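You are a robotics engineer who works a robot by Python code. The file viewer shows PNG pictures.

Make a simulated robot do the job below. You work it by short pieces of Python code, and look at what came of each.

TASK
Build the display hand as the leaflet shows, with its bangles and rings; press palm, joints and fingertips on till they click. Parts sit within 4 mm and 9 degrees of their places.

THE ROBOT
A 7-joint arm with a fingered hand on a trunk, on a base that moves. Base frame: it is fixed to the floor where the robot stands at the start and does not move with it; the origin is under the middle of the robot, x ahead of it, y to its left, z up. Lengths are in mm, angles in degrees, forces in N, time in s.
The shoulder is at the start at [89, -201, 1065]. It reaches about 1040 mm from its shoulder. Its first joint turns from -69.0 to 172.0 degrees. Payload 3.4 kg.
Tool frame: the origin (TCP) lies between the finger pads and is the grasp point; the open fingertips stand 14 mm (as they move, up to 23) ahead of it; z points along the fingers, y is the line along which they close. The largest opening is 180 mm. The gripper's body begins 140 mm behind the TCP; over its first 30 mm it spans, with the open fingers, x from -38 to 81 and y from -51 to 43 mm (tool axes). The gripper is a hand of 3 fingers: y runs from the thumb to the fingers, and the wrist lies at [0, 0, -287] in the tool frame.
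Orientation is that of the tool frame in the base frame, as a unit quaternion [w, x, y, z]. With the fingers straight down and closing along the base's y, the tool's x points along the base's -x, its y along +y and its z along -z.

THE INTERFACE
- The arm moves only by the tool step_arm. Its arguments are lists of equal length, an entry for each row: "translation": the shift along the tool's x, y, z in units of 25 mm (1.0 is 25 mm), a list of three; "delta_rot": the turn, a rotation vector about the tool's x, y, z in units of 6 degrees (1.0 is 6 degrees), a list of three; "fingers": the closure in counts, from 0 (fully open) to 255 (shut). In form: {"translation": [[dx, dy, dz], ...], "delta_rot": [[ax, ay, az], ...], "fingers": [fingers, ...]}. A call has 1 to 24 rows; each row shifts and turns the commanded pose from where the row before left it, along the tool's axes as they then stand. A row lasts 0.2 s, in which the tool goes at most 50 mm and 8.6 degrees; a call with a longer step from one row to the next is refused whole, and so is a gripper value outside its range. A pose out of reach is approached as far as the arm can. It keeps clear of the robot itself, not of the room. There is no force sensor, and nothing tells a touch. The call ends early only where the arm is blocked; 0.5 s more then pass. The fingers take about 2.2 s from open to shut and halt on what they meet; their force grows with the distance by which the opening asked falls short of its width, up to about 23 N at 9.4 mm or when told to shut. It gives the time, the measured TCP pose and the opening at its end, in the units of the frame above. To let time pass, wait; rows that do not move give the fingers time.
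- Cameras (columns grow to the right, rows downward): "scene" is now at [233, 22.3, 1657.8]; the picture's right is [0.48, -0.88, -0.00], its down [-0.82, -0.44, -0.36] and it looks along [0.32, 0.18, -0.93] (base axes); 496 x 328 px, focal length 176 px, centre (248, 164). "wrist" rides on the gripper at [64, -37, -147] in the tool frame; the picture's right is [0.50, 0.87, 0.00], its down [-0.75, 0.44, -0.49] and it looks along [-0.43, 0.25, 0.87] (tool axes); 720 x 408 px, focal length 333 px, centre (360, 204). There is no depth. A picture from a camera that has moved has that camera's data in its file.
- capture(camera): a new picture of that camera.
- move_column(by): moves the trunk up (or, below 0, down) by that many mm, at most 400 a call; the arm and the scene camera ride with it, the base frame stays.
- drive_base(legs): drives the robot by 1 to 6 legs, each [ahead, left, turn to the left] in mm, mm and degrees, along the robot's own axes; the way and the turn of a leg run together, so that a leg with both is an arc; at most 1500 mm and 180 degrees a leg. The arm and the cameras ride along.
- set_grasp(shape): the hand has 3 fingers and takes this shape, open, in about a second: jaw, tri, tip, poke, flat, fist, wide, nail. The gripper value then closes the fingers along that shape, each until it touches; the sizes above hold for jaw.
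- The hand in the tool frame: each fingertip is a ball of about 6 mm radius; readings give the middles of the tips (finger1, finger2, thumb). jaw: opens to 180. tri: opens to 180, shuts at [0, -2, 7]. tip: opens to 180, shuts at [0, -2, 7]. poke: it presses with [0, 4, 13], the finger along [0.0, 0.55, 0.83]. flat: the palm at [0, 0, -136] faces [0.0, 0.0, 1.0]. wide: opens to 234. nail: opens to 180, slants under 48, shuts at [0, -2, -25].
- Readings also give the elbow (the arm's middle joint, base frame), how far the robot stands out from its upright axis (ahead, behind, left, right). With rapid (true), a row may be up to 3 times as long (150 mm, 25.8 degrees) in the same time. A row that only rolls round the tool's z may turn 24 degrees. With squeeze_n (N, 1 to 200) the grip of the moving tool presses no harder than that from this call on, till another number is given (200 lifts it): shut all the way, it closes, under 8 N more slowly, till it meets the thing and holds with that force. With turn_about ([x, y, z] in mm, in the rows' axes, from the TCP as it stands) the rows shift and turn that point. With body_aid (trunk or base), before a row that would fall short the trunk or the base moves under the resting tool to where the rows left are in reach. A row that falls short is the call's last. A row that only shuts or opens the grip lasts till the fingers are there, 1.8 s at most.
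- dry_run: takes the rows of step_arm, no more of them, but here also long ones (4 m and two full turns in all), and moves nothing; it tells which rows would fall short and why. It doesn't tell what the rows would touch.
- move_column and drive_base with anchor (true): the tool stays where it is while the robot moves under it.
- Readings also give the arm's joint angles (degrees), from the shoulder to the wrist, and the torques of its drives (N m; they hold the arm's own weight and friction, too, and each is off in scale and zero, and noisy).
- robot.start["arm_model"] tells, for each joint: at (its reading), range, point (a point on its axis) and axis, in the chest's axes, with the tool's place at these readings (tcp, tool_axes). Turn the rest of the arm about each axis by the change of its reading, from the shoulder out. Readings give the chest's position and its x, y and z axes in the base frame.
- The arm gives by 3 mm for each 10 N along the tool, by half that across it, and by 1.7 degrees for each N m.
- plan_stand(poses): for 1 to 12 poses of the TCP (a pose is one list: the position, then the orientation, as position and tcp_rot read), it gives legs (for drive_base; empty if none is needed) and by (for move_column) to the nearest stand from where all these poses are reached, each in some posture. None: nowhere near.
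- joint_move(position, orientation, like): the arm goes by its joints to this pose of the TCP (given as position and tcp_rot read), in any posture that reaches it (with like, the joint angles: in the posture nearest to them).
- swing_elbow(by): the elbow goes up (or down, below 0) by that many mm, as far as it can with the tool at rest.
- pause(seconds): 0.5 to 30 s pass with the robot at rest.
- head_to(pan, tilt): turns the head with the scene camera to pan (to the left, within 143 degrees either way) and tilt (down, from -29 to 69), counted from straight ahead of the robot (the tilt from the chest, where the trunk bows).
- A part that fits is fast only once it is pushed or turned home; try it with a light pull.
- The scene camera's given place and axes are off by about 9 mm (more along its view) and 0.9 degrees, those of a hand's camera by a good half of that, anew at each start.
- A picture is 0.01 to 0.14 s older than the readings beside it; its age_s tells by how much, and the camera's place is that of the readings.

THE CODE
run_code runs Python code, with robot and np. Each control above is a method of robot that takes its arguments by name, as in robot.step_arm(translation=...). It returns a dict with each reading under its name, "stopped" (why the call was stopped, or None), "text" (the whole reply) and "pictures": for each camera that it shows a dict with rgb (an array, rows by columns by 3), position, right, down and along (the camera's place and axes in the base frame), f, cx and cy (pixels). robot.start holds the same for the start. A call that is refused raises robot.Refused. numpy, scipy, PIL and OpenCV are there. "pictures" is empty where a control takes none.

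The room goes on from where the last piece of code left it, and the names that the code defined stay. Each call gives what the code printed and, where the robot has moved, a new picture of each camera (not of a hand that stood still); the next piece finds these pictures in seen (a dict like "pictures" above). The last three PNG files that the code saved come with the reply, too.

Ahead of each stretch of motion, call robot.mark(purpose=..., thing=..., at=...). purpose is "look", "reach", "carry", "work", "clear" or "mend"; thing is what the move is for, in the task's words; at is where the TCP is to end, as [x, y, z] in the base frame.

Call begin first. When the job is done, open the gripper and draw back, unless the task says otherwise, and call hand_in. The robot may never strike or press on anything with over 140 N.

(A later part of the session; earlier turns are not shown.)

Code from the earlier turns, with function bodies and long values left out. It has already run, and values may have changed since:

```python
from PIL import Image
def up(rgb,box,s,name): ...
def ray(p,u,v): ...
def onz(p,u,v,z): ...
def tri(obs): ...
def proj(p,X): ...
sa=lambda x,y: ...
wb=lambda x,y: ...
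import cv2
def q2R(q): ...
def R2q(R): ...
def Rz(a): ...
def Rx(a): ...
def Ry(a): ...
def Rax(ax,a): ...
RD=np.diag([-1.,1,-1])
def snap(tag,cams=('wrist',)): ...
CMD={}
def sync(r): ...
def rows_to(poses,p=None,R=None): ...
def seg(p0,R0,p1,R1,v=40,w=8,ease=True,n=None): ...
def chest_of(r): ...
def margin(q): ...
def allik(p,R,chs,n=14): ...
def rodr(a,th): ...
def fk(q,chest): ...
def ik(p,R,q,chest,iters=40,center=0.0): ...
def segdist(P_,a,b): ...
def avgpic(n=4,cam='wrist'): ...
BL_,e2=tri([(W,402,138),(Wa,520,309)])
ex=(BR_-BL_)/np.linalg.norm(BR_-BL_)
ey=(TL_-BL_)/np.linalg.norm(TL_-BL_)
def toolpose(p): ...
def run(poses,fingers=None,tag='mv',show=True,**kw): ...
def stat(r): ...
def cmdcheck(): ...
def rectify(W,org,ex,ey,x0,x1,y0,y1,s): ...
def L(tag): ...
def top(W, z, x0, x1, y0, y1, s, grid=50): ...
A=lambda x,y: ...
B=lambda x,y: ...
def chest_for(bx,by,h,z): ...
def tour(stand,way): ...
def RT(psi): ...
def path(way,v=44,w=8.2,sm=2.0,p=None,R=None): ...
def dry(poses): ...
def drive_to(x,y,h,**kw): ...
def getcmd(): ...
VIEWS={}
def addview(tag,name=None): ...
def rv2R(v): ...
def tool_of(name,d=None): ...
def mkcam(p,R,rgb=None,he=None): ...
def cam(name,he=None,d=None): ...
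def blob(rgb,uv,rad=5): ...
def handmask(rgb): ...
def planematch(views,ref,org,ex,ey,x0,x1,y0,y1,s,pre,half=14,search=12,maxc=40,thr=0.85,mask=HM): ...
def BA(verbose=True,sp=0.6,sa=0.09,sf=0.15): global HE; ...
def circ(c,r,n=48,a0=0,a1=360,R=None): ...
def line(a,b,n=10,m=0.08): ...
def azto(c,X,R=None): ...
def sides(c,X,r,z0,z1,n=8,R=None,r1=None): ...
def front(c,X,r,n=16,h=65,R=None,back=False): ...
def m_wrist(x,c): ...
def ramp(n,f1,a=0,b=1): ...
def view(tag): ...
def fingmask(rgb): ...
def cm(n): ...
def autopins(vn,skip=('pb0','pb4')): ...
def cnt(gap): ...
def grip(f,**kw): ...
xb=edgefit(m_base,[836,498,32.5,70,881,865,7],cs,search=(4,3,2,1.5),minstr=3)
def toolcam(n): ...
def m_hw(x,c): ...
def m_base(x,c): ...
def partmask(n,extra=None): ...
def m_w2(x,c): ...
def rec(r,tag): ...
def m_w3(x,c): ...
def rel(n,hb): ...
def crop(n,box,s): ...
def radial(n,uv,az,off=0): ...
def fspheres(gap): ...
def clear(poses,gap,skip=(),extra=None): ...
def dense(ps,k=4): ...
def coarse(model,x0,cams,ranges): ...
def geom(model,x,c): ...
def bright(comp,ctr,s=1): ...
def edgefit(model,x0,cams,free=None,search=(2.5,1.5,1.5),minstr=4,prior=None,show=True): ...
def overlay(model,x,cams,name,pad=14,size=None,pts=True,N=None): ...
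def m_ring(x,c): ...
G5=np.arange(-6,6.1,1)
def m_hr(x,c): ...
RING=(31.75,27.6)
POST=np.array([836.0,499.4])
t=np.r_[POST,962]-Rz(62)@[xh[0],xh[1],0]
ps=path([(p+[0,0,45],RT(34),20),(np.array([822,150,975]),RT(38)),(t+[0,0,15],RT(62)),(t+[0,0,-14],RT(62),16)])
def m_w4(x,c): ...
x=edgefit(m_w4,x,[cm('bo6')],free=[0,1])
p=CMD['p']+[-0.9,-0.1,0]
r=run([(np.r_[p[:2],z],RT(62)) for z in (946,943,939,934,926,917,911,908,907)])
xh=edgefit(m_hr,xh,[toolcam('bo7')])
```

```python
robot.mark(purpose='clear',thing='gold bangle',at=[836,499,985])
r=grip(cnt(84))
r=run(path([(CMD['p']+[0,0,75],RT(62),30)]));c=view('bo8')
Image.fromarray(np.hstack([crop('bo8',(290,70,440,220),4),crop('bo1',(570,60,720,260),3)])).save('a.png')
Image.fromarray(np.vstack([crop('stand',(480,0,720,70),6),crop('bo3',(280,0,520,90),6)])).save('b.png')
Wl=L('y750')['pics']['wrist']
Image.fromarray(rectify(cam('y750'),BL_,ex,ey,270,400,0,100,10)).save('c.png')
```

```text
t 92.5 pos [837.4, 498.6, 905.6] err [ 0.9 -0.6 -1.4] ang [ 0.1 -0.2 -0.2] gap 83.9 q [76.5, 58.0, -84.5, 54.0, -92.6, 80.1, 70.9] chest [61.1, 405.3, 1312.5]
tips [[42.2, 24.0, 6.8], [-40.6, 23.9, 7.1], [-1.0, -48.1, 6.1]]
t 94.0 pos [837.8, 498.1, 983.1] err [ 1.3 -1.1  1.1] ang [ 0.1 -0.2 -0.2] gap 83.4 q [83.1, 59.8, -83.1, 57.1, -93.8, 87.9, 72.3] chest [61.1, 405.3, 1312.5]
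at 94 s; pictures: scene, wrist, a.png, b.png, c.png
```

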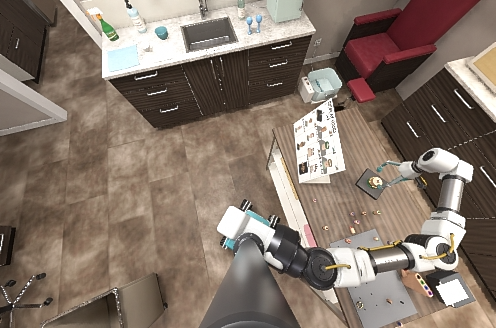

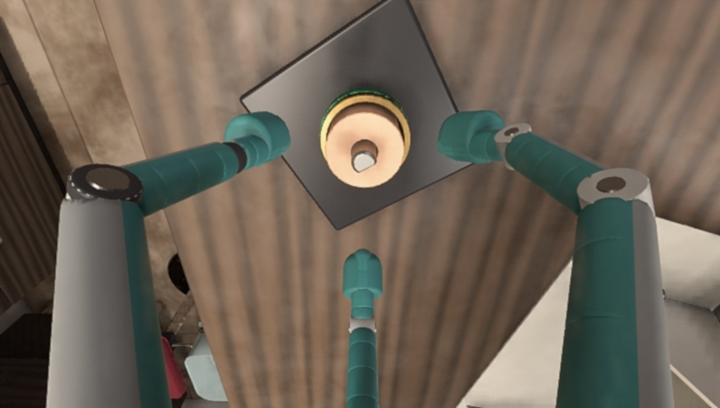

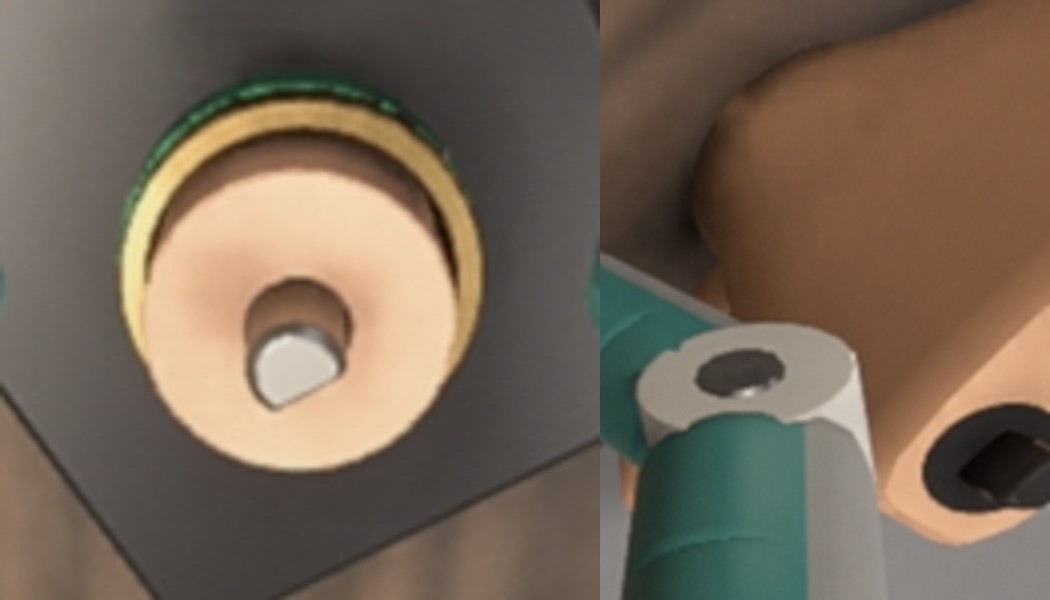

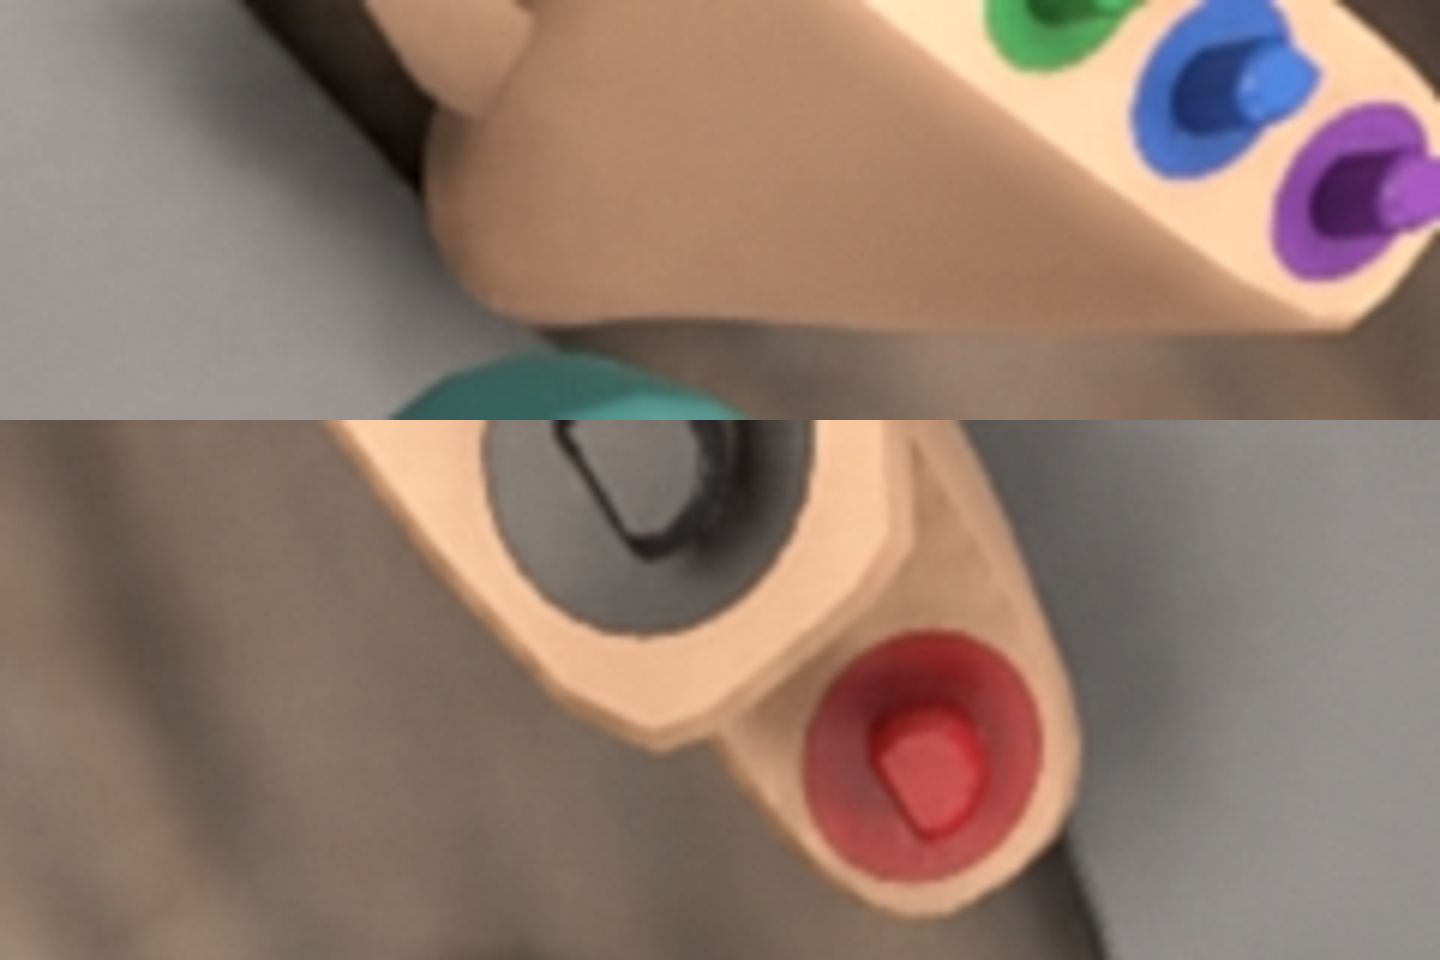

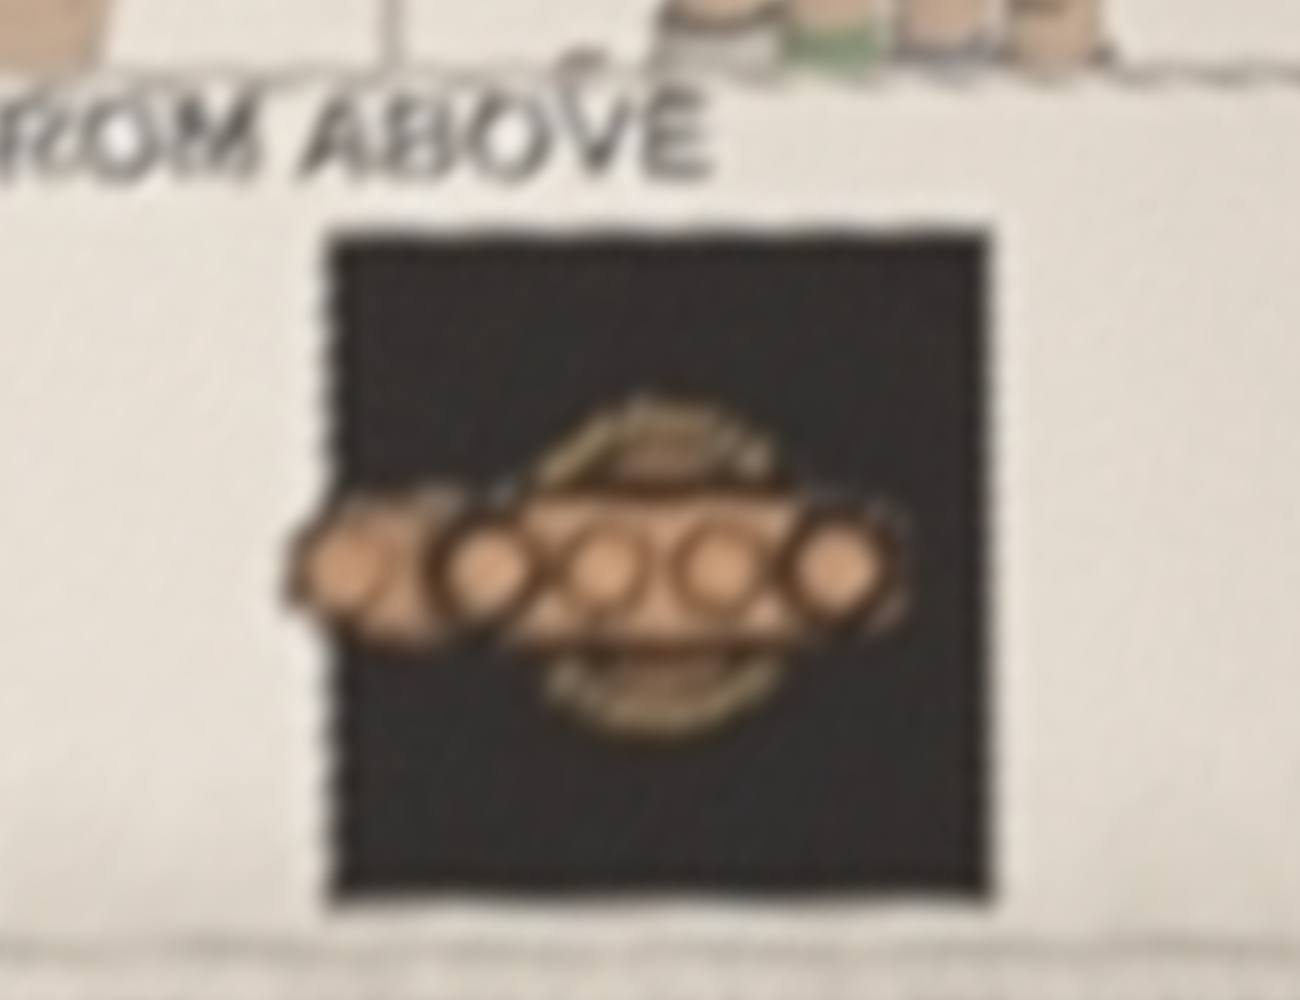

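```python
robot.mark(purpose='reach',thing='palm',at=[780,-4,942])
ps=path([(np.array([800,150,1020]),RT(95)),(np.array([780,-4,1010]),RT(107))]);print(dry(ps+[(np.array([780,-4,940]),RT(107))]),clear(dense(ps),84))
r=run(ps,cnt(70));print(r['elbow']);c=view('pa1')
up(c['rgb'],(240,40,480,260),5,'a.png')
```

```text
every row is in reach [((28.7, 7), 'hand'), ((37.7, 55), 'cal'), ((39.4, 55), 'palm')]
t 97.8 pos [779.4, -3.4, 1011.0] err [-0.6  0.6  1. ] ang [ 0.2  0.1 -0.3] gap 68.7 q [79.4, 109.9, -87.3, 64.7, -83.3, 84.4, -15.3] chest [62.6, 401.7, 1312.9]
[419.4, -42.2, 1331.4]
at 98 s; pictures: scene, wrist, a.png
```

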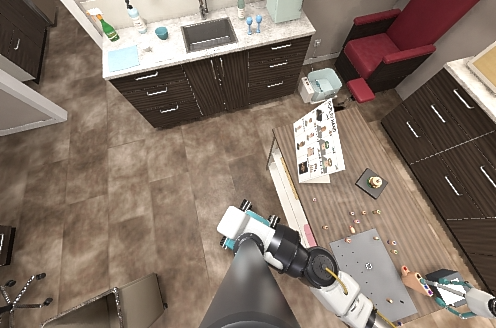

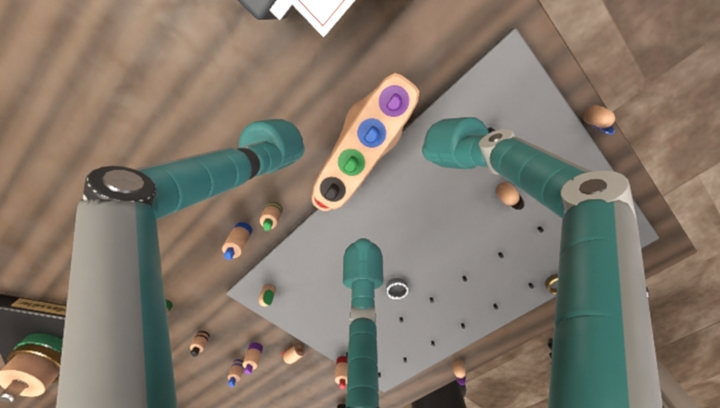

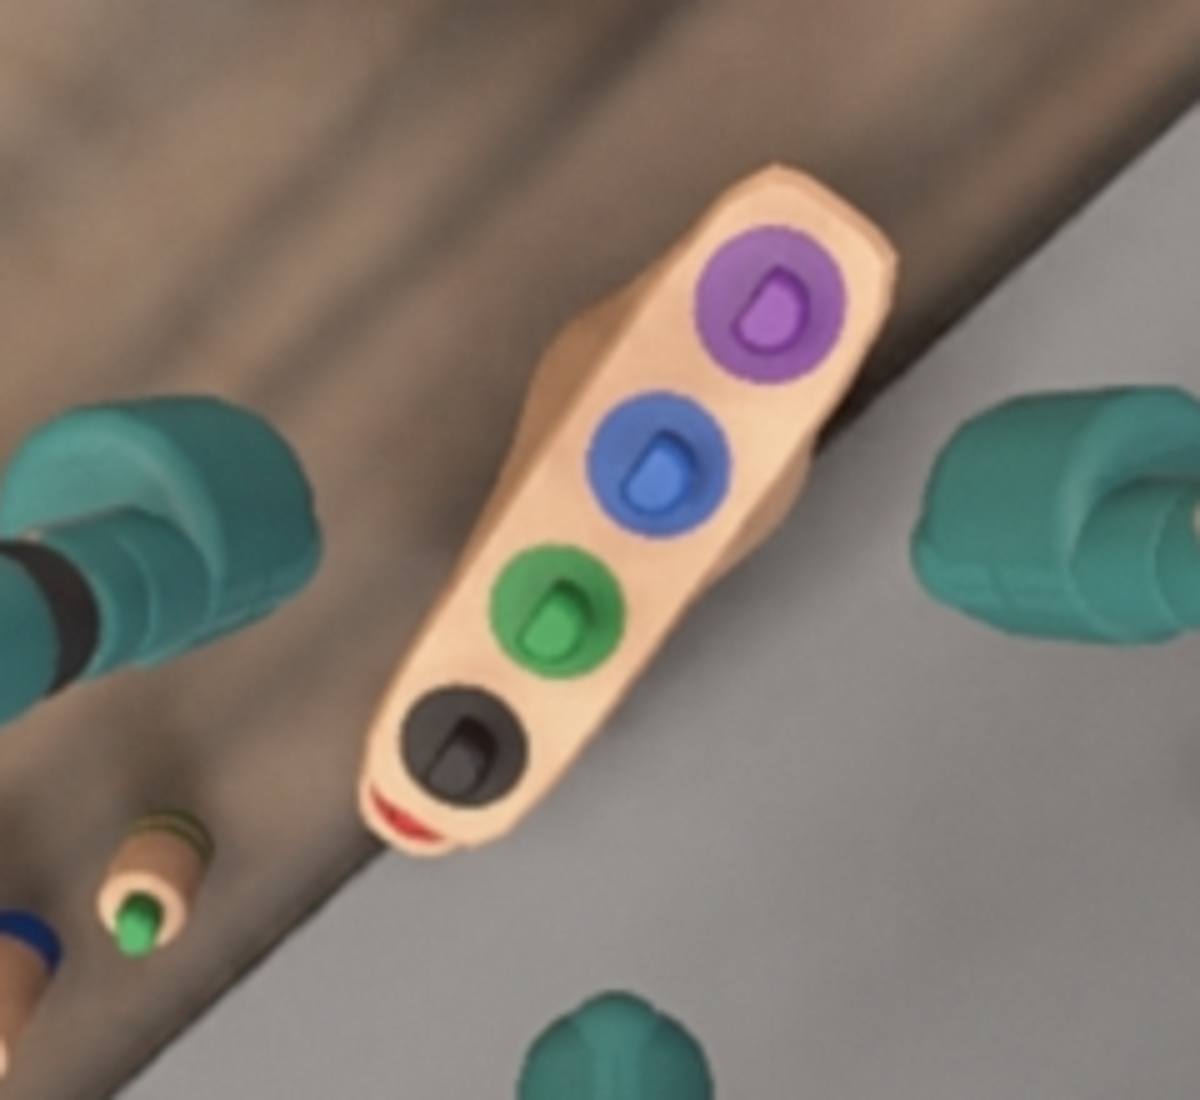

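```python
autopins('pa1');autopins('bo1');BA(False)
def m_palm(x,c):
    # x: cx,cy,ztop,yaw(of local x: thumb->little),pitch,Rdisc,tiltx,tilty
    R=rv2R([x[6],x[7],0])@Rz(x[3]);C=np.array(x[:3]);out=[]
    for k in(-1.5,-.5,.5,1.5):
        X=C+R@[k*x[4],0,0];az=azto(c,X,R)[0];out.append(bright(circ(X,x[5],22,az-130,az+130,R),X,-1))
    return out
c=cm('pa1');a=onz(c,333,189,949);b=onz(c,394,101,949);print(a,b)
x0=[*(a+b)[:2]/2,949,np.degrees(np.arctan2(*(b-a)[1::-1])),24,9,0,0]
x=edgefit(m_palm,x0,[c],free=[0,1,2,3,5],search=(3,2,1.5))
cs=[cm('pa1'),cm('stand'),cm('bo1'),cm('bo3')]
xp=edgefit(m_palm,x,cs,free=[0,1,2,3,4,5],search=(4,3,2,1.5));overlay(m_palm,xp,cs,'a.png')
edgefit(m_palm,xp,cs)
print(tool_of('pa1')[0]-CMD['p'])
```

```text
pa1 ['pa1:-1.1,0.4', 'pa2:-1.1,0.3', 'pb2:-1.1,0.7', 'pa3:-1.0,0.4', 'pb3:-1.2,0.7', 'pa4:-0.9,0.6', 'pa5:-1.0,0.6', 'pb6:-1.0,0.7']
bo1 ['pa3:-0.4,0.0']
HE [2.39, -2.02, -3.54, 0.21, -0.38, -0.31, 0.04] sd [0.66, 0.5, 1.46, 0.08, 0.06, 0.05, 0.13]
[771.9  32.4 949. ] [789.1 -39.2 949. ]
fit [781.71, -4.51, 953.6, -76.52, 24.0, 9.25, 0.0, 0.0] sd [0.14, 0.11, 0.47, 0.11, 0.05] n ['88/88'] mad 0.14
fit [781.32, -4.17, 952.35, -76.59, 24.14, 9.36, 0.0, 0.0] sd [0.06, 0.06, 0.12, 0.1, 0.05, 0.04] n ['88/88', '40/88', '16/88', '9/88'] mad 0.24
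fit [781.24, -4.13, 952.39, -76.58, 24.12, 9.34, -0.36, 3.93] sd [0.05, 0.05, 0.1, 0.1, 0.04, 0.03, 0.13, 0.92] n ['88/88', '42/88', '17/88', '5/88'] mad 0.17
[-1.1  0.2  0.6]
at 98 s; pictures: a.png
```

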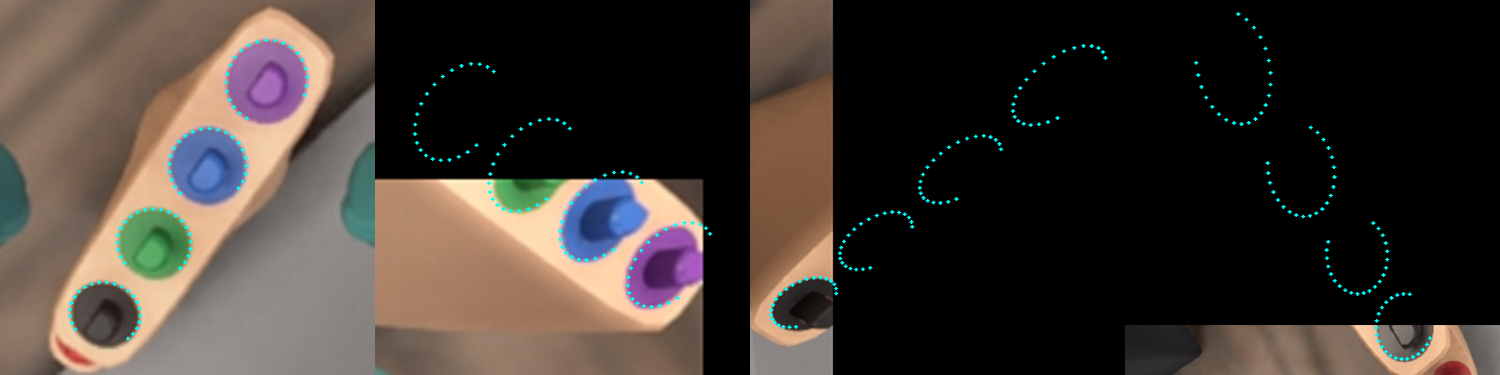

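```python
def m_palm2(x,c):
    # + x[8]=height, x[9]=foot radius
    R=rv2R([x[6],x[7],0])@Rz(x[3]);F=np.array(x[:3])-R@[0,0,x[8]];out=m_palm(x,c)
    for a0,a1 in c.get('foot',[]):
        az=azto(c,F,R)[0];out.append(circ(F,x[9],14,az+a0,az+a1,R))
    return out
cs=[{**cm('start'),'foot':[(-45,60)]},{**cm('stand'),'foot':[(-35,75)]},{**cm('bo1'),'foot':[(-50,70)]},cm('pa1')]
x0=np.r_[xp[:6],0,6,88,24]
x=coarse(m_palm2,x0,cs,{6:np.arange(-3,3.1,1),7:np.arange(-4,4.1,1),8:np.arange(-4,4.1,2),9:np.arange(-3,3.1,1.5)});print(x)
xp2=edgefit(m_palm2,x,cs,search=(3,2,1.5))
def footonly(x,c): return m_palm2(x,c)[4:] or m_palm2(x,c)
overlay(footonly,xp2,cs[:3],'a.png',pad=20)
```

```text
[781.3  -4.2 952.4 -76.6  24.1   9.4   0.   10.   88.   25.5]
fit [781.12, -4.18, 952.09, -76.73, 24.11, 9.29, -0.12, 9.92, 87.79, 25.62] sd [0.05, 0.05, 0.08, 0.11, 0.04, 0.04, 0.12, 0.11, 0.79, 0.4] n ['62/102', '55/102', '32/102', '88/88'] mad 0.18
at 98 s; pictures: a.png
```

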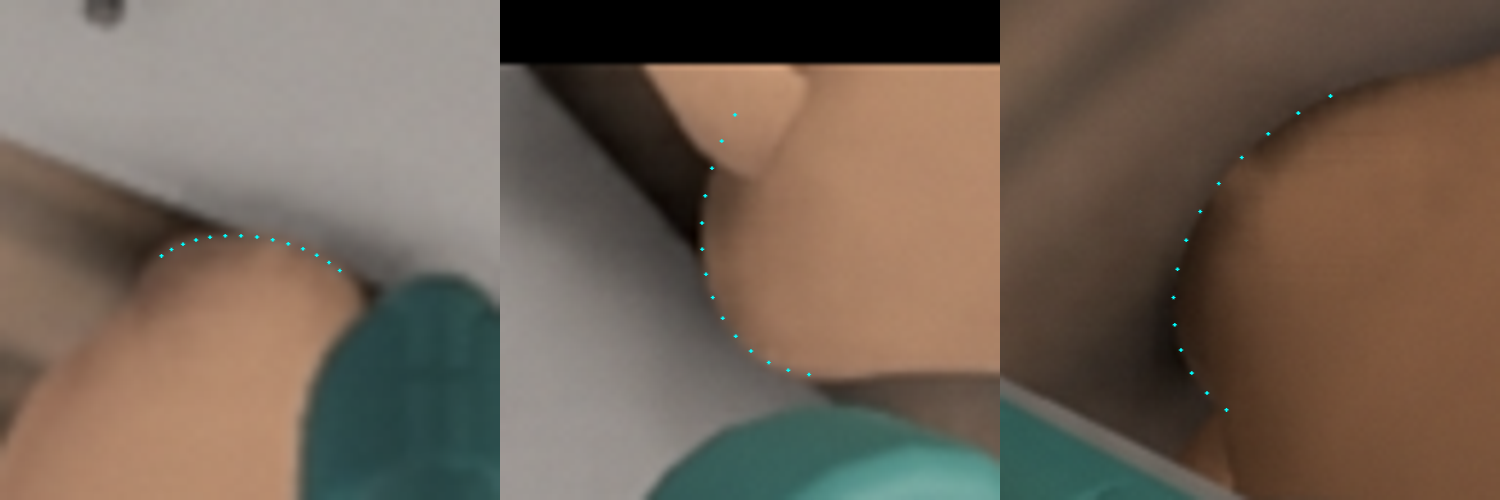

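```python
def m_palm2(x,c):
    # + x[8]=height, x[9]=foot half depth, x[10]=foot half width
    R=rv2R([x[6],x[7],0])@Rz(x[3]);F=np.array(x[:3])-R@[0,0,x[8]];out=m_palm(x,c) if not c.get('nodisc') else []
    az=azto(c,F,R)[0]
    for a0,a1 in [(az+a,az+b) for a,b in c.get('foot',[])]+c.get('footl',[]):
        P_,T_=circ([0,0,0],1,14,a0,a1);S=np.array([x[10],x[9],1]);out.append((F+(P_*S)@R.T,(T_*S)@R.T/25))
    return out
cs=[{**cm('start'),'foot':[(-45,60)]},{**cm('stand'),'foot':[(-20,75)]},{**cm('bo1'),'foot':[(-50,70)]},{**cm('pa1'),'footl':[(55,115),(-115,-55)]}]
xp3=edgefit(m_palm2,np.r_[xp2,25.6],cs,search=(4,3,2,1.5))
overlay(m_palm2,xp3,[{**c,'nodisc':1} for c in cs],'a.png',pad=15)
up(VIEWS['pa1']['rgb'],(325,85,425,185),12,'b.png')
```

```text
fit [781.13, -4.18, 952.08, -76.76, 24.12, 9.29, -0.07, 9.95, 87.17, 25.85, 25.89] sd [0.05, 0.05, 0.09, 0.11, 0.04, 0.04, 0.11, 0.07, 0.28, 0.1, 0.25] n ['61/102', '56/102', '31/102', '116/116'] mad 0.19
at 98 s; pictures: a.png, b.png
```

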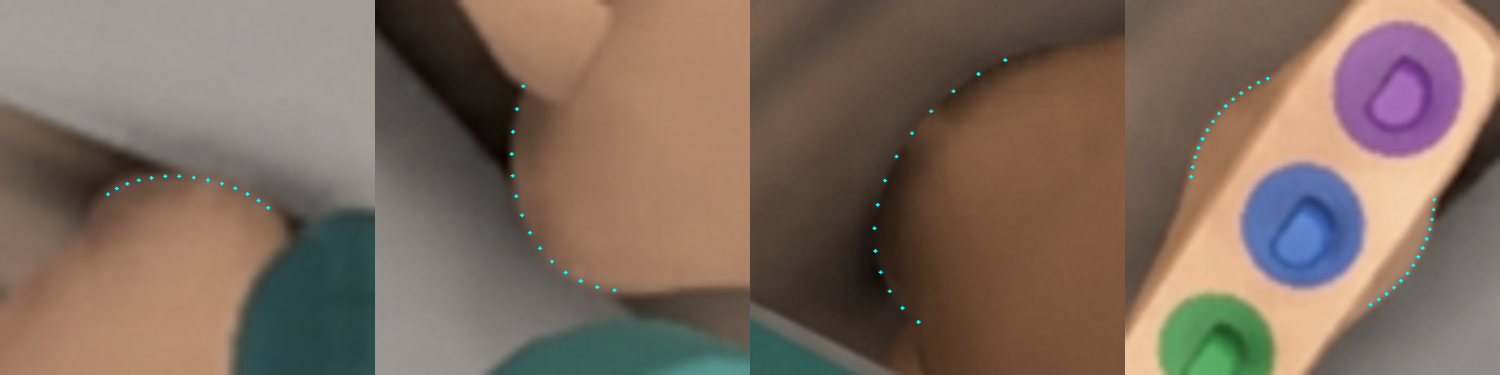

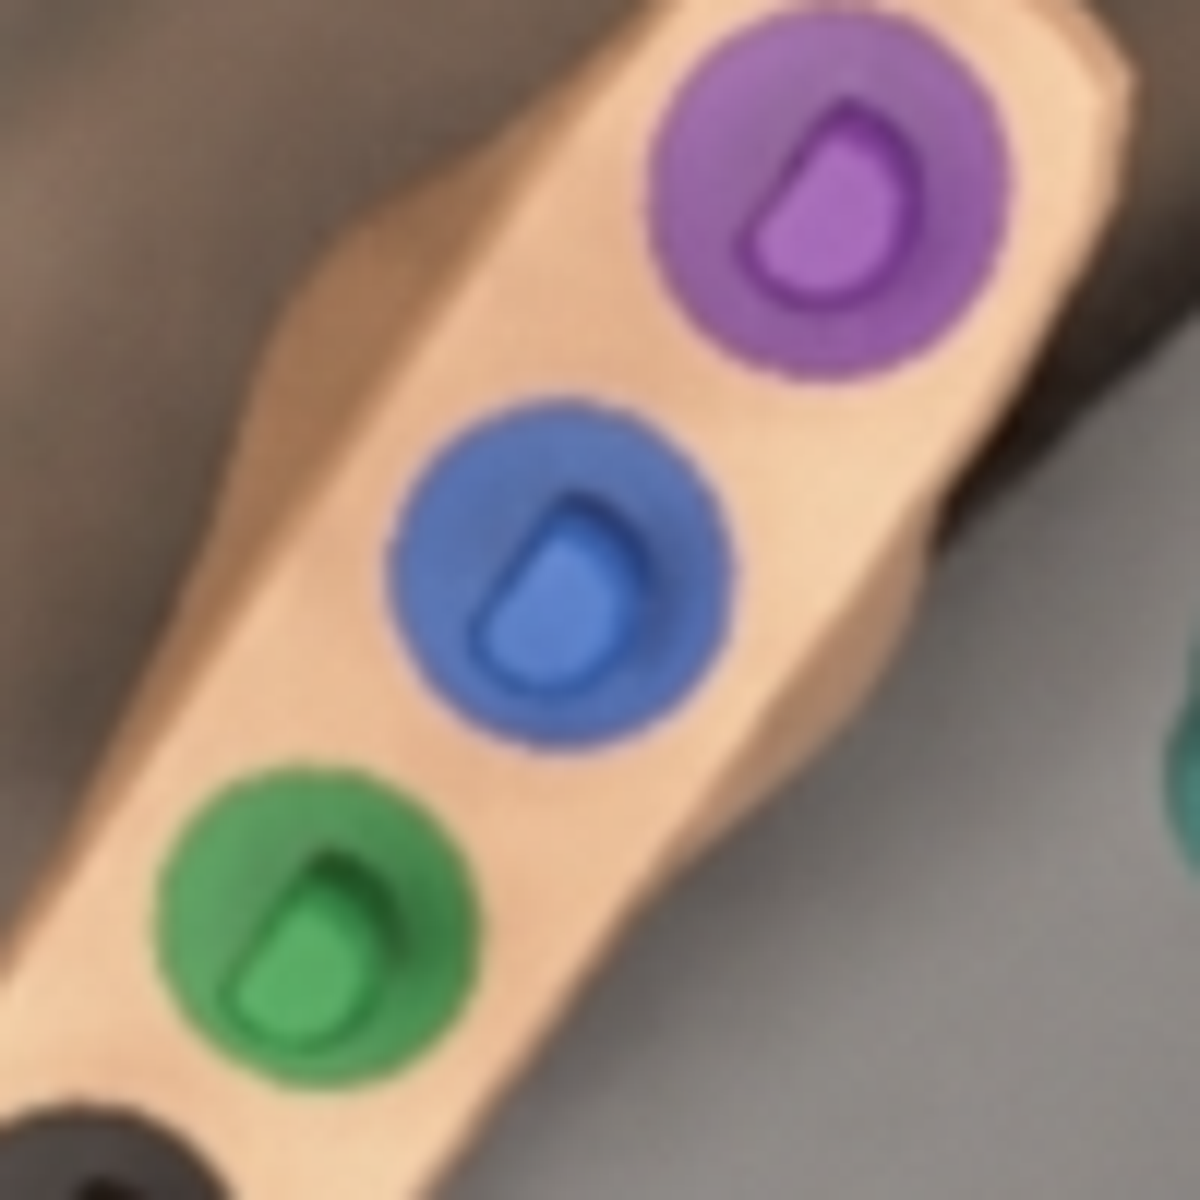

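```python
Rp=rv2R([xp3[6],xp3[7],0]);Rg=Rp@RT(xp3[3]+180)
tg=xp3[:3]+Rg@[0,7,10]
up_=Rp@[0,0,1]
ps=path([(tg+up_*42,Rg,22),(tg,Rg,14)]);print(tg,dry(ps),clear(dense(ps),66,skip=['palm']))
r=run(ps);print(r['fingertips']);c=view('pa2')
def inhand(xw,n):
    p,R=tool_of(n);Rl=RD@R.T;M=Rl@rv2R([xw[6],xw[7],0])@Rz(xw[3]);return Rl@(xw[:3]-p),M
def topar(C,M,x):
    z=M[:,2];ax=np.cross([0,0,1],z);v=ax/(np.linalg.norm(ax)+1e-12)*np.degrees(np.arcsin(np.linalg.norm(ax)));Y=rv2R(v).T@M
    return np.r_[C,np.degrees(np.arctan2(Y[1,0],Y[0,0])),x[4],x[5],v[0],v[1],x[8:]]
xh=topar(*inhand(xp3,'pa2'),xp3);print(xh)
tc={**toolcam('pa2'),'footl':[(60,115)]}
xh=edgefit(m_palm2,xh,[tc],free=[0,1,2,3,6,7],search=(4,3,2,1.5));overlay(m_palm2,xh,[tc],'a.png',pad=30)
```

```text
[772.7  -5.8 943.4] every row is in reach [((18.5, 27), 'cal'), ((98.3, 27), 'Gm'), ((116.5, 27), 'Kt')]
t 99.8 pos [774.2, -5.7, 943.7] err [1.5 0.1 0.3] ang [ 0.3 -0.1  0.2] gap 68.7 q [74.9, 100.5, -96.9, 50.8, -74.3, 84.2, -18.4] chest [63.1, 401.9, 1312.9]
[[34.8, 20.2, 7.0], [-35.2, 22.1, 8.7], [0.4, -40.5, 7.1]]
[ -0.3  -6.    8.8 179.8  24.1   9.3   0.2   0.2  87.2  25.8  25.9]
fit [1.51, -5.71, 8.37, 179.72, 24.12, 9.29, 0.37, -0.29, 87.17, 25.85, 25.89] sd [0.13, 0.08, 0.33, 0.1, 0.14, 0.34] n ['101/102'] mad 0.13
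at 100 s; pictures: scene, wrist, a.png
```

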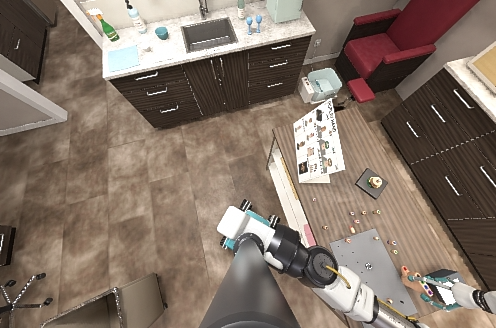

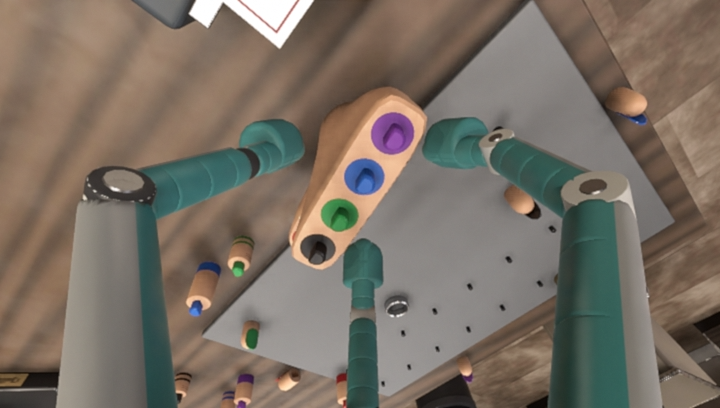

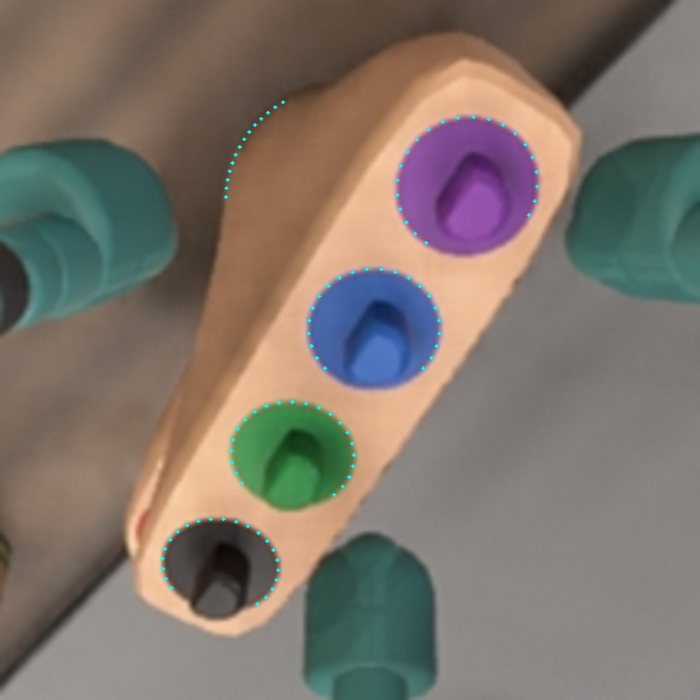

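```python
r=grip(255,squeeze_n=16);c=view('pa3')
tc={**toolcam('pa3'),'footl':[(60,115)]}
x=coarse(m_palm2,xh,[tc],{0:G5/1.5,1:G5,3:G5/1.5})
xh=edgefit(m_palm2,x,[tc],free=[0,1,2,3,6,7],search=(4,3,2,1.5));overlay(m_palm2,xh,[tc],'a.png',pad=30)
```

```text
t 102.4 pos [771.6, -7.7, 944.5] err [-1.1 -1.9  1.1] ang [ 0.1 -0.2  0.2] gap 33.7 q [74.9, 100.8, -96.8, 51.3, -74.4, 84.1, -18.2] chest [62.9, 401.8, 1312.9]
tips [[10.3, 10.1, 4.7], [-10.6, 9.8, 5.0], [-0.2, -26.9, 7.5]]
fit [1.26, -9.01, 9.12, 180.78, 24.12, 9.29, 0.96, 1.54, 87.17, 25.85, 25.89] sd [0.14, 0.08, 0.38, 0.09, 0.11, 0.37] n ['102/102'] mad 0.10
at 102 s; pictures: scene, wrist, a.png
```

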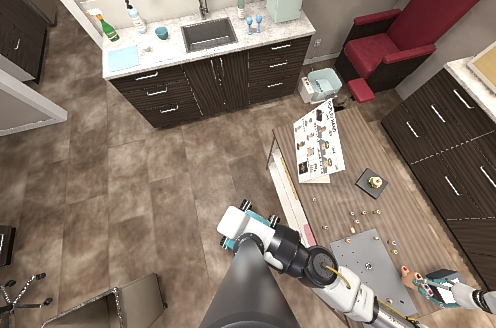

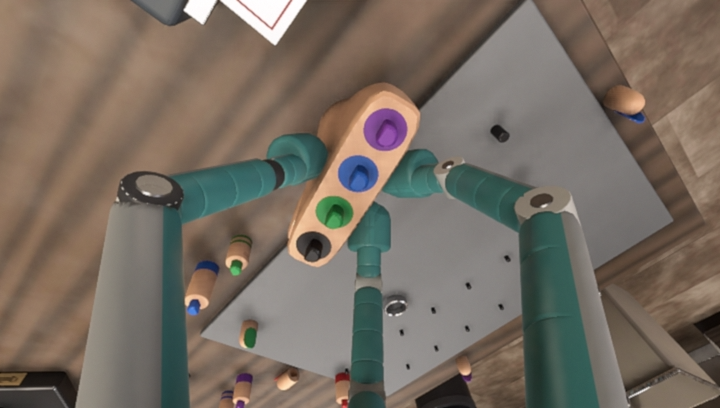

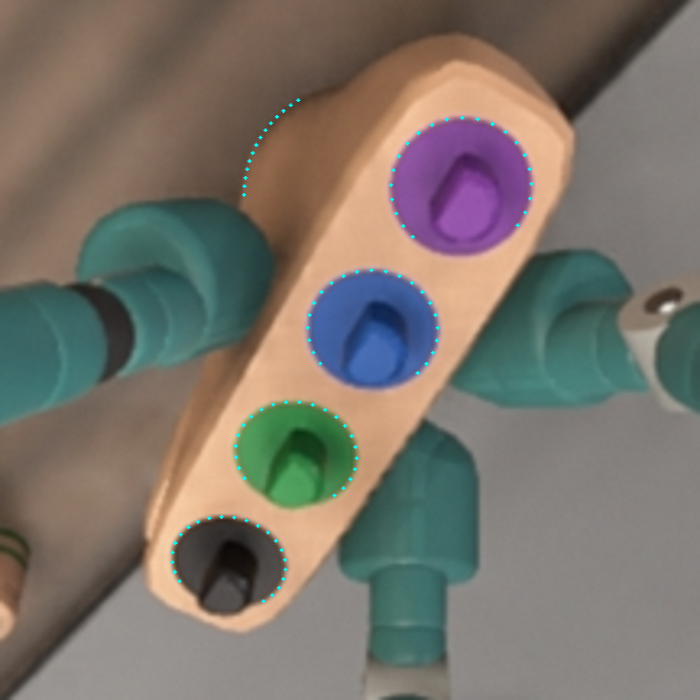

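```python
robot.mark(purpose='carry',thing='palm',at=[841,492,1003])
YAW=32.4
def palm_pose(xh,zfoot,xy=None):
    Rh=rv2R([xh[6],xh[7],0])@Rz(xh[3]);F=xh[:3]-Rh@[0,0,xh[8]]
    M=Rz(YAW)@Rh.T   # world rotation of the yaw-0 tool frame
    return np.r_[POST if xy is None else xy,zfoot]-M@F,M@RD
t,Rt=palm_pose(xh,956);print(t)
p=CMD['p']
ps=path([(p+up_*30,CMD['R'],14),(np.array([785,60,1035]),RT(120)),(t+[0,0,14],Rt),(t,Rt,16)],v=40)
foot=[[xh[0]*-1,xh[1],60,27],[0,-9,30,30],[-60,-9,35,15]]
print(len(ps),dry(ps),clear(dense(ps),40,skip=['palm'],extra=[[0,-9,78-10,10]]+[[20*np.cos(a),-9+20*np.sin(a),72,6] for a in np.arange(12)*np.pi/6]))
```

```text
[ 841.5  492.4 1033.9]
19 every row is in reach [((11.1, 75), 'hand'), ((22.9, 0), 'cal'), ((48.8, 31), 'Bb')]
at 102 s; pictures: scene, wrist
```

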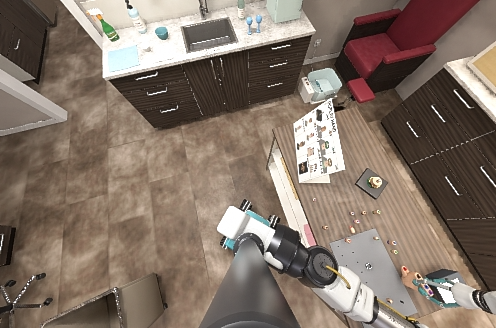

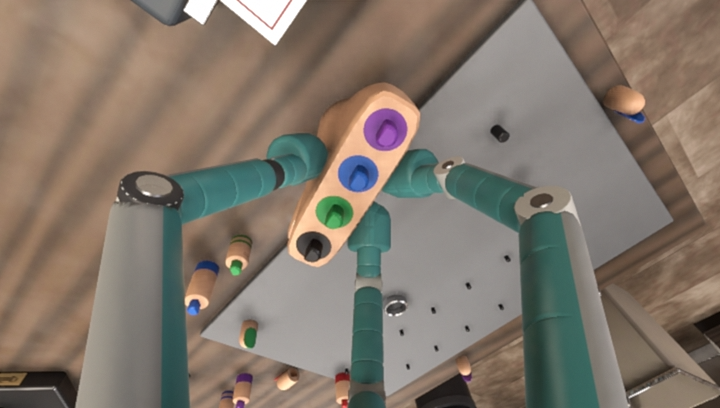

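```python
r=run(ps[:3]);print(r['fingertips']);c=view('pa4')
tc={**toolcam('pa4'),'footl':[(60,115)]}
x=edgefit(m_palm2,xh,[tc],free=[0,1,2,3,6,7],search=(4,3,2,1.5))
assert np.abs(x[:3]-xh[:3]).max()<2.5 and np.abs(x[[3,6,7]]-xh[[3,6,7]]).max()<3
r=run(ps[3:]);print(r['fingertips'],r['elbow']);c=view('pa5')
tc={**toolcam('pa5'),'footl':[(60,115)]}
xh=edgefit(m_palm2,x,[tc],free=[0,1,2,3,6,7],search=(4,3,2,1.5));overlay(m_palm2,xh,[tc],'a.png',pad=30)
up(c['rgb'],(290,60,440,210),8,'b.png')
```

```text
t 103.5 pos [776.9, -0.3, 973.7] err [-0.6  0.9  1.3] ang [-0.1  0.1 -0.1] gap 33.8 q [74.9, 101.6, -90.7, 52.6, -78.7, 88.2, -17.5] chest [63.1, 401.7, 1312.9]
[[10.9, 8.7, 4.5], [-10.9, 9.1, 5.7], [0.2, -27.9, 7.0]]
fit [1.36, -9.69, 8.45, 180.63, 24.12, 9.29, 1.03, 1.45, 87.17, 25.85, 25.89] sd [0.14, 0.08, 0.36, 0.09, 0.17, 0.33] n ['102/102'] mad 0.10
t 107.9 pos [841.5, 491.6, 1034.0] err [-0.  -0.8  0.1] ang [ 0.3 -0.1 -0.2] gap 33.8 q [83.1, 58.8, -74.7, 53.7, -97.4, 95.9, -80.5] chest [64.0, 405.7, 1320.8]
[[10.9, 8.7, 4.5], [-10.9, 9.1, 5.7], [0.2, -27.9, 7.0]] [596.4, 235.5, 1300.8]
fit [0.98, -9.64, 8.75, 180.7, 24.12, 9.29, -0.24, 1.79, 87.17, 25.85, 25.89] sd [0.1, 0.06, 0.26, 0.08, 0.1, 0.22] n ['100/102'] mad 0.07
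at 108 s; pictures: scene, wrist, a.png, b.png
```

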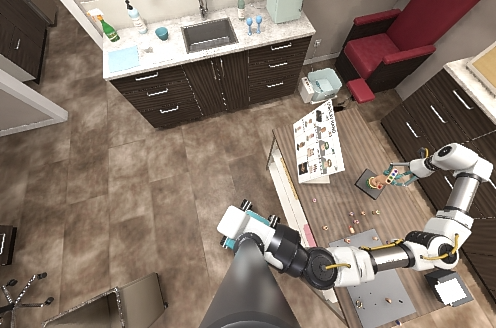

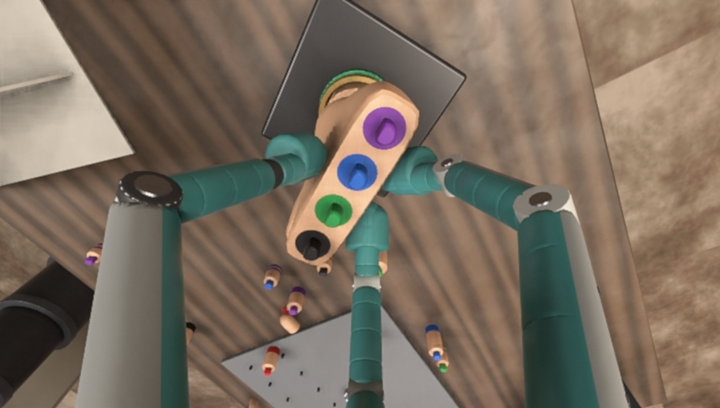

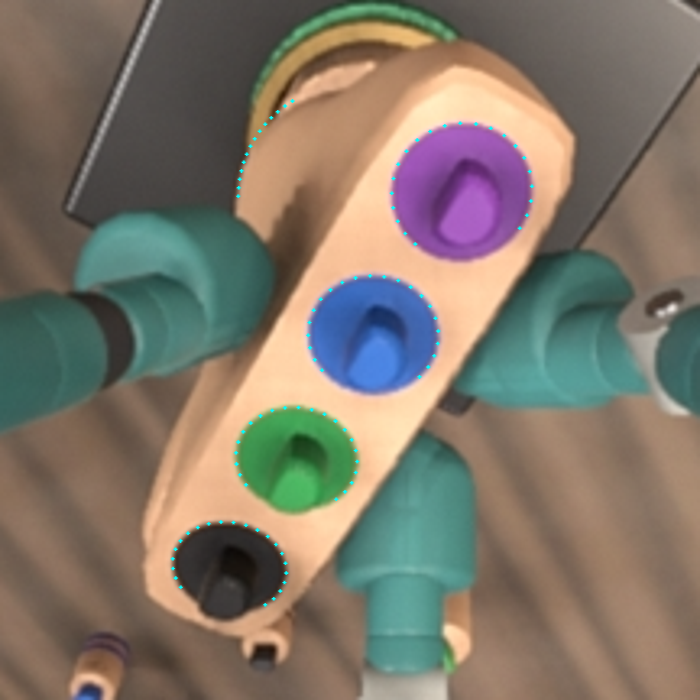

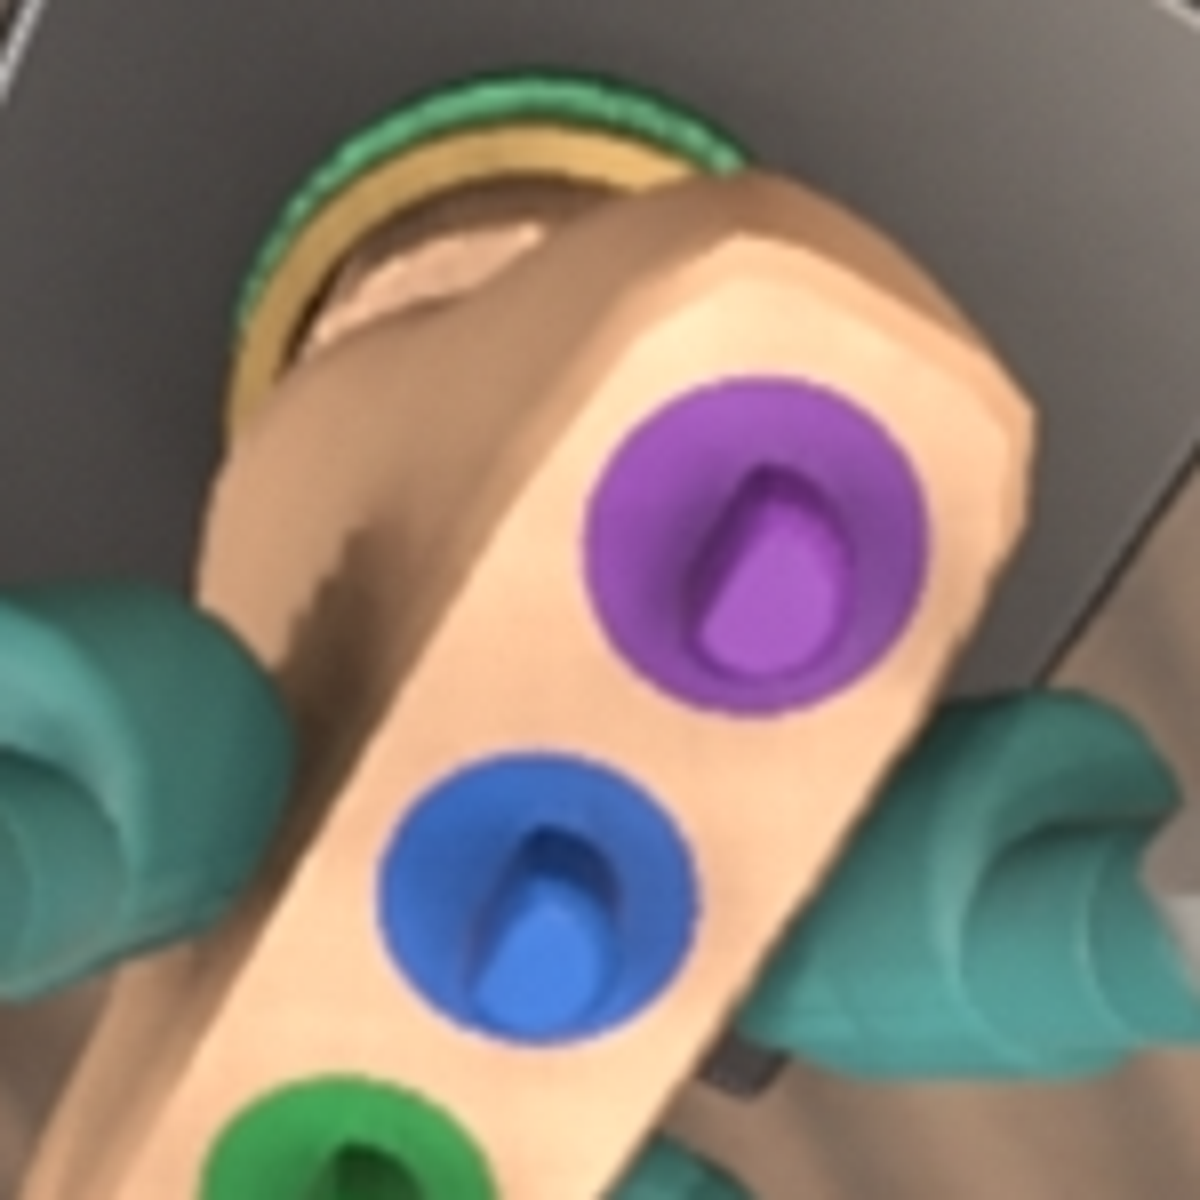

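```python
def snapedge(c,uv,n,S=2.5):
    t=np.c_[n[:,1],-n[:,0]];s=np.arange(-S-.75,S+.76,.25);im=c['rgb'].astype(np.float32);pr=0
    for o in(-.6,0,.6):
        xy=(uv[:,None]+n[:,None]*s[None,:,None]+t[:,None]*o-.5).astype(np.float32);pr=pr+cv2.remap(im,xy[...,0],xy[...,1],cv2.INTER_LANCZOS4)/3
    G=np.linalg.norm(pr[:,4:]-pr[:,:-4],axis=2);s=s[2:-2];j=G[:,1:-1].argmax(1)+1;i=np.arange(len(j))
    off=s[j]+.25*np.clip((G[i,j-1]-G[i,j+1])/(2*np.minimum(G[i,j-1]-2*G[i,j]+G[i,j+1],-1e-6)),-1,1)
    return uv+n*off[:,None],off,G[i,j]
np.set_printoptions(precision=2)
XH={}
for n,x0 in [('pa2',[1.51,-5.71,8.37,179.72,24.12,9.29,.37,-.29]),('pa3',[1.26,-9.01,9.12,180.78,24.12,9.29,.96,1.54]),('pa4',[1.36,-9.69,8.45,180.63,24.12,9.29,1.03,1.45]),('pa5',xh[:8])]:
    x0=np.r_[x0,xh[8:]];tc=toolcam(n);XH[n]=x0
    m=lambda x,c:m_palm2(x,{**c,'nodisc':1,'footl':[(35,125)]})
    uv,nn,_=geom(m,x0,tc);_,off,G=snapedge(tc,uv,nn);print(n,off,np.round(G))
    edgefit(m_palm,x0,[tc],free=[0,1,2,3,6,7],search=(1.5,1.5))
Image.fromarray(np.hstack([crop(n,(305,75,385,155),4.6) for n in XH])).save('a.png')
x=edgefit(m_base,np.r_[POST,xb[2:]],[partmask('pa5')],free=[0,1,2],minstr=5,search=(3,2,1.5));overlay(m_base,x,[partmask('pa5')],'b.png')
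print(tool_of('pa5')[0]-CMD['p'])
```

```text
pa2 [-0.38 -1.22  1.84 -0.48 -0.21 -1.01 -0.6  -1.24 -2.11  0.27  0.05  0.34  0.49  1.6 ] [22. 20. 17. 14. 17. 18. 15. 20. 15. 20. 30. 35. 49. 43.]
fit [1.16, -5.92, 9.28, 179.94, 24.12, 9.29, 0.24, 0.82, 87.17, 25.85, 25.89] sd [0.14, 0.08, 0.35, 0.1, 0.82, 0.36] n ['88/88'] mad 0.09
pa3 [ 0.03 -2.48 -2.24  0.35 -1.93 -1.78 -1.82 -1.43  0.68  0.09 -0.06  0.39  1.1  -0.47] [17. 24. 18. 17. 18. 22. 19. 19. 13. 25. 24. 33. 36. 38.]
fit [1.08, -9.12, 9.6, 180.88, 24.12, 9.29, 0.91, 2.14, 87.17, 25.85, 25.89] sd [0.14, 0.08, 0.35, 0.09, 0.82, 0.35] n ['88/88'] mad 0.08
pa4 [ 1.94 -1.62 -2.25 -0.26 -0.34  0.04 -0.38  0.09  2.23  1.34  1.41  1.63  2.5  -0.12] [26. 18. 13. 15. 21. 24. 20. 24. 19. 22. 21. 21. 24. 45.]
fit [1.16, -9.8, 8.97, 180.75, 24.12, 9.29, 0.43, 2.09, 87.17, 25.85, 25.89] sd [0.14, 0.08, 0.35, 0.09, 0.8, 0.34] n ['88/88'] mad 0.09
pa5 [-1.16 -1.52 -1.65 -1.43  1.7  -0.25 -1.33  2.75  0.42 -0.29 -0.15  0.04  0.78  0.98] [ 58.  92.  72.  83. 141.  81.  35.  60.  79. 103.  97. 101.  98.  78.]
fit [1.01, -9.63, 8.69, 180.69, 24.12, 9.29, 0.0, 1.72, 87.17, 25.85, 25.89] sd [0.13, 0.07, 0.34, 0.09, 0.78, 0.34] n ['88/88'] mad 0.07
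fit [834.51, 497.92, 32.39, 69.04, 879.79, 860.89, 7.26] sd [0.07, 0.07, 0.09] n ['57/96'] mad 0.06
[-0.36 -0.96  0.24]
at 108 s; pictures: a.png, b.png
```

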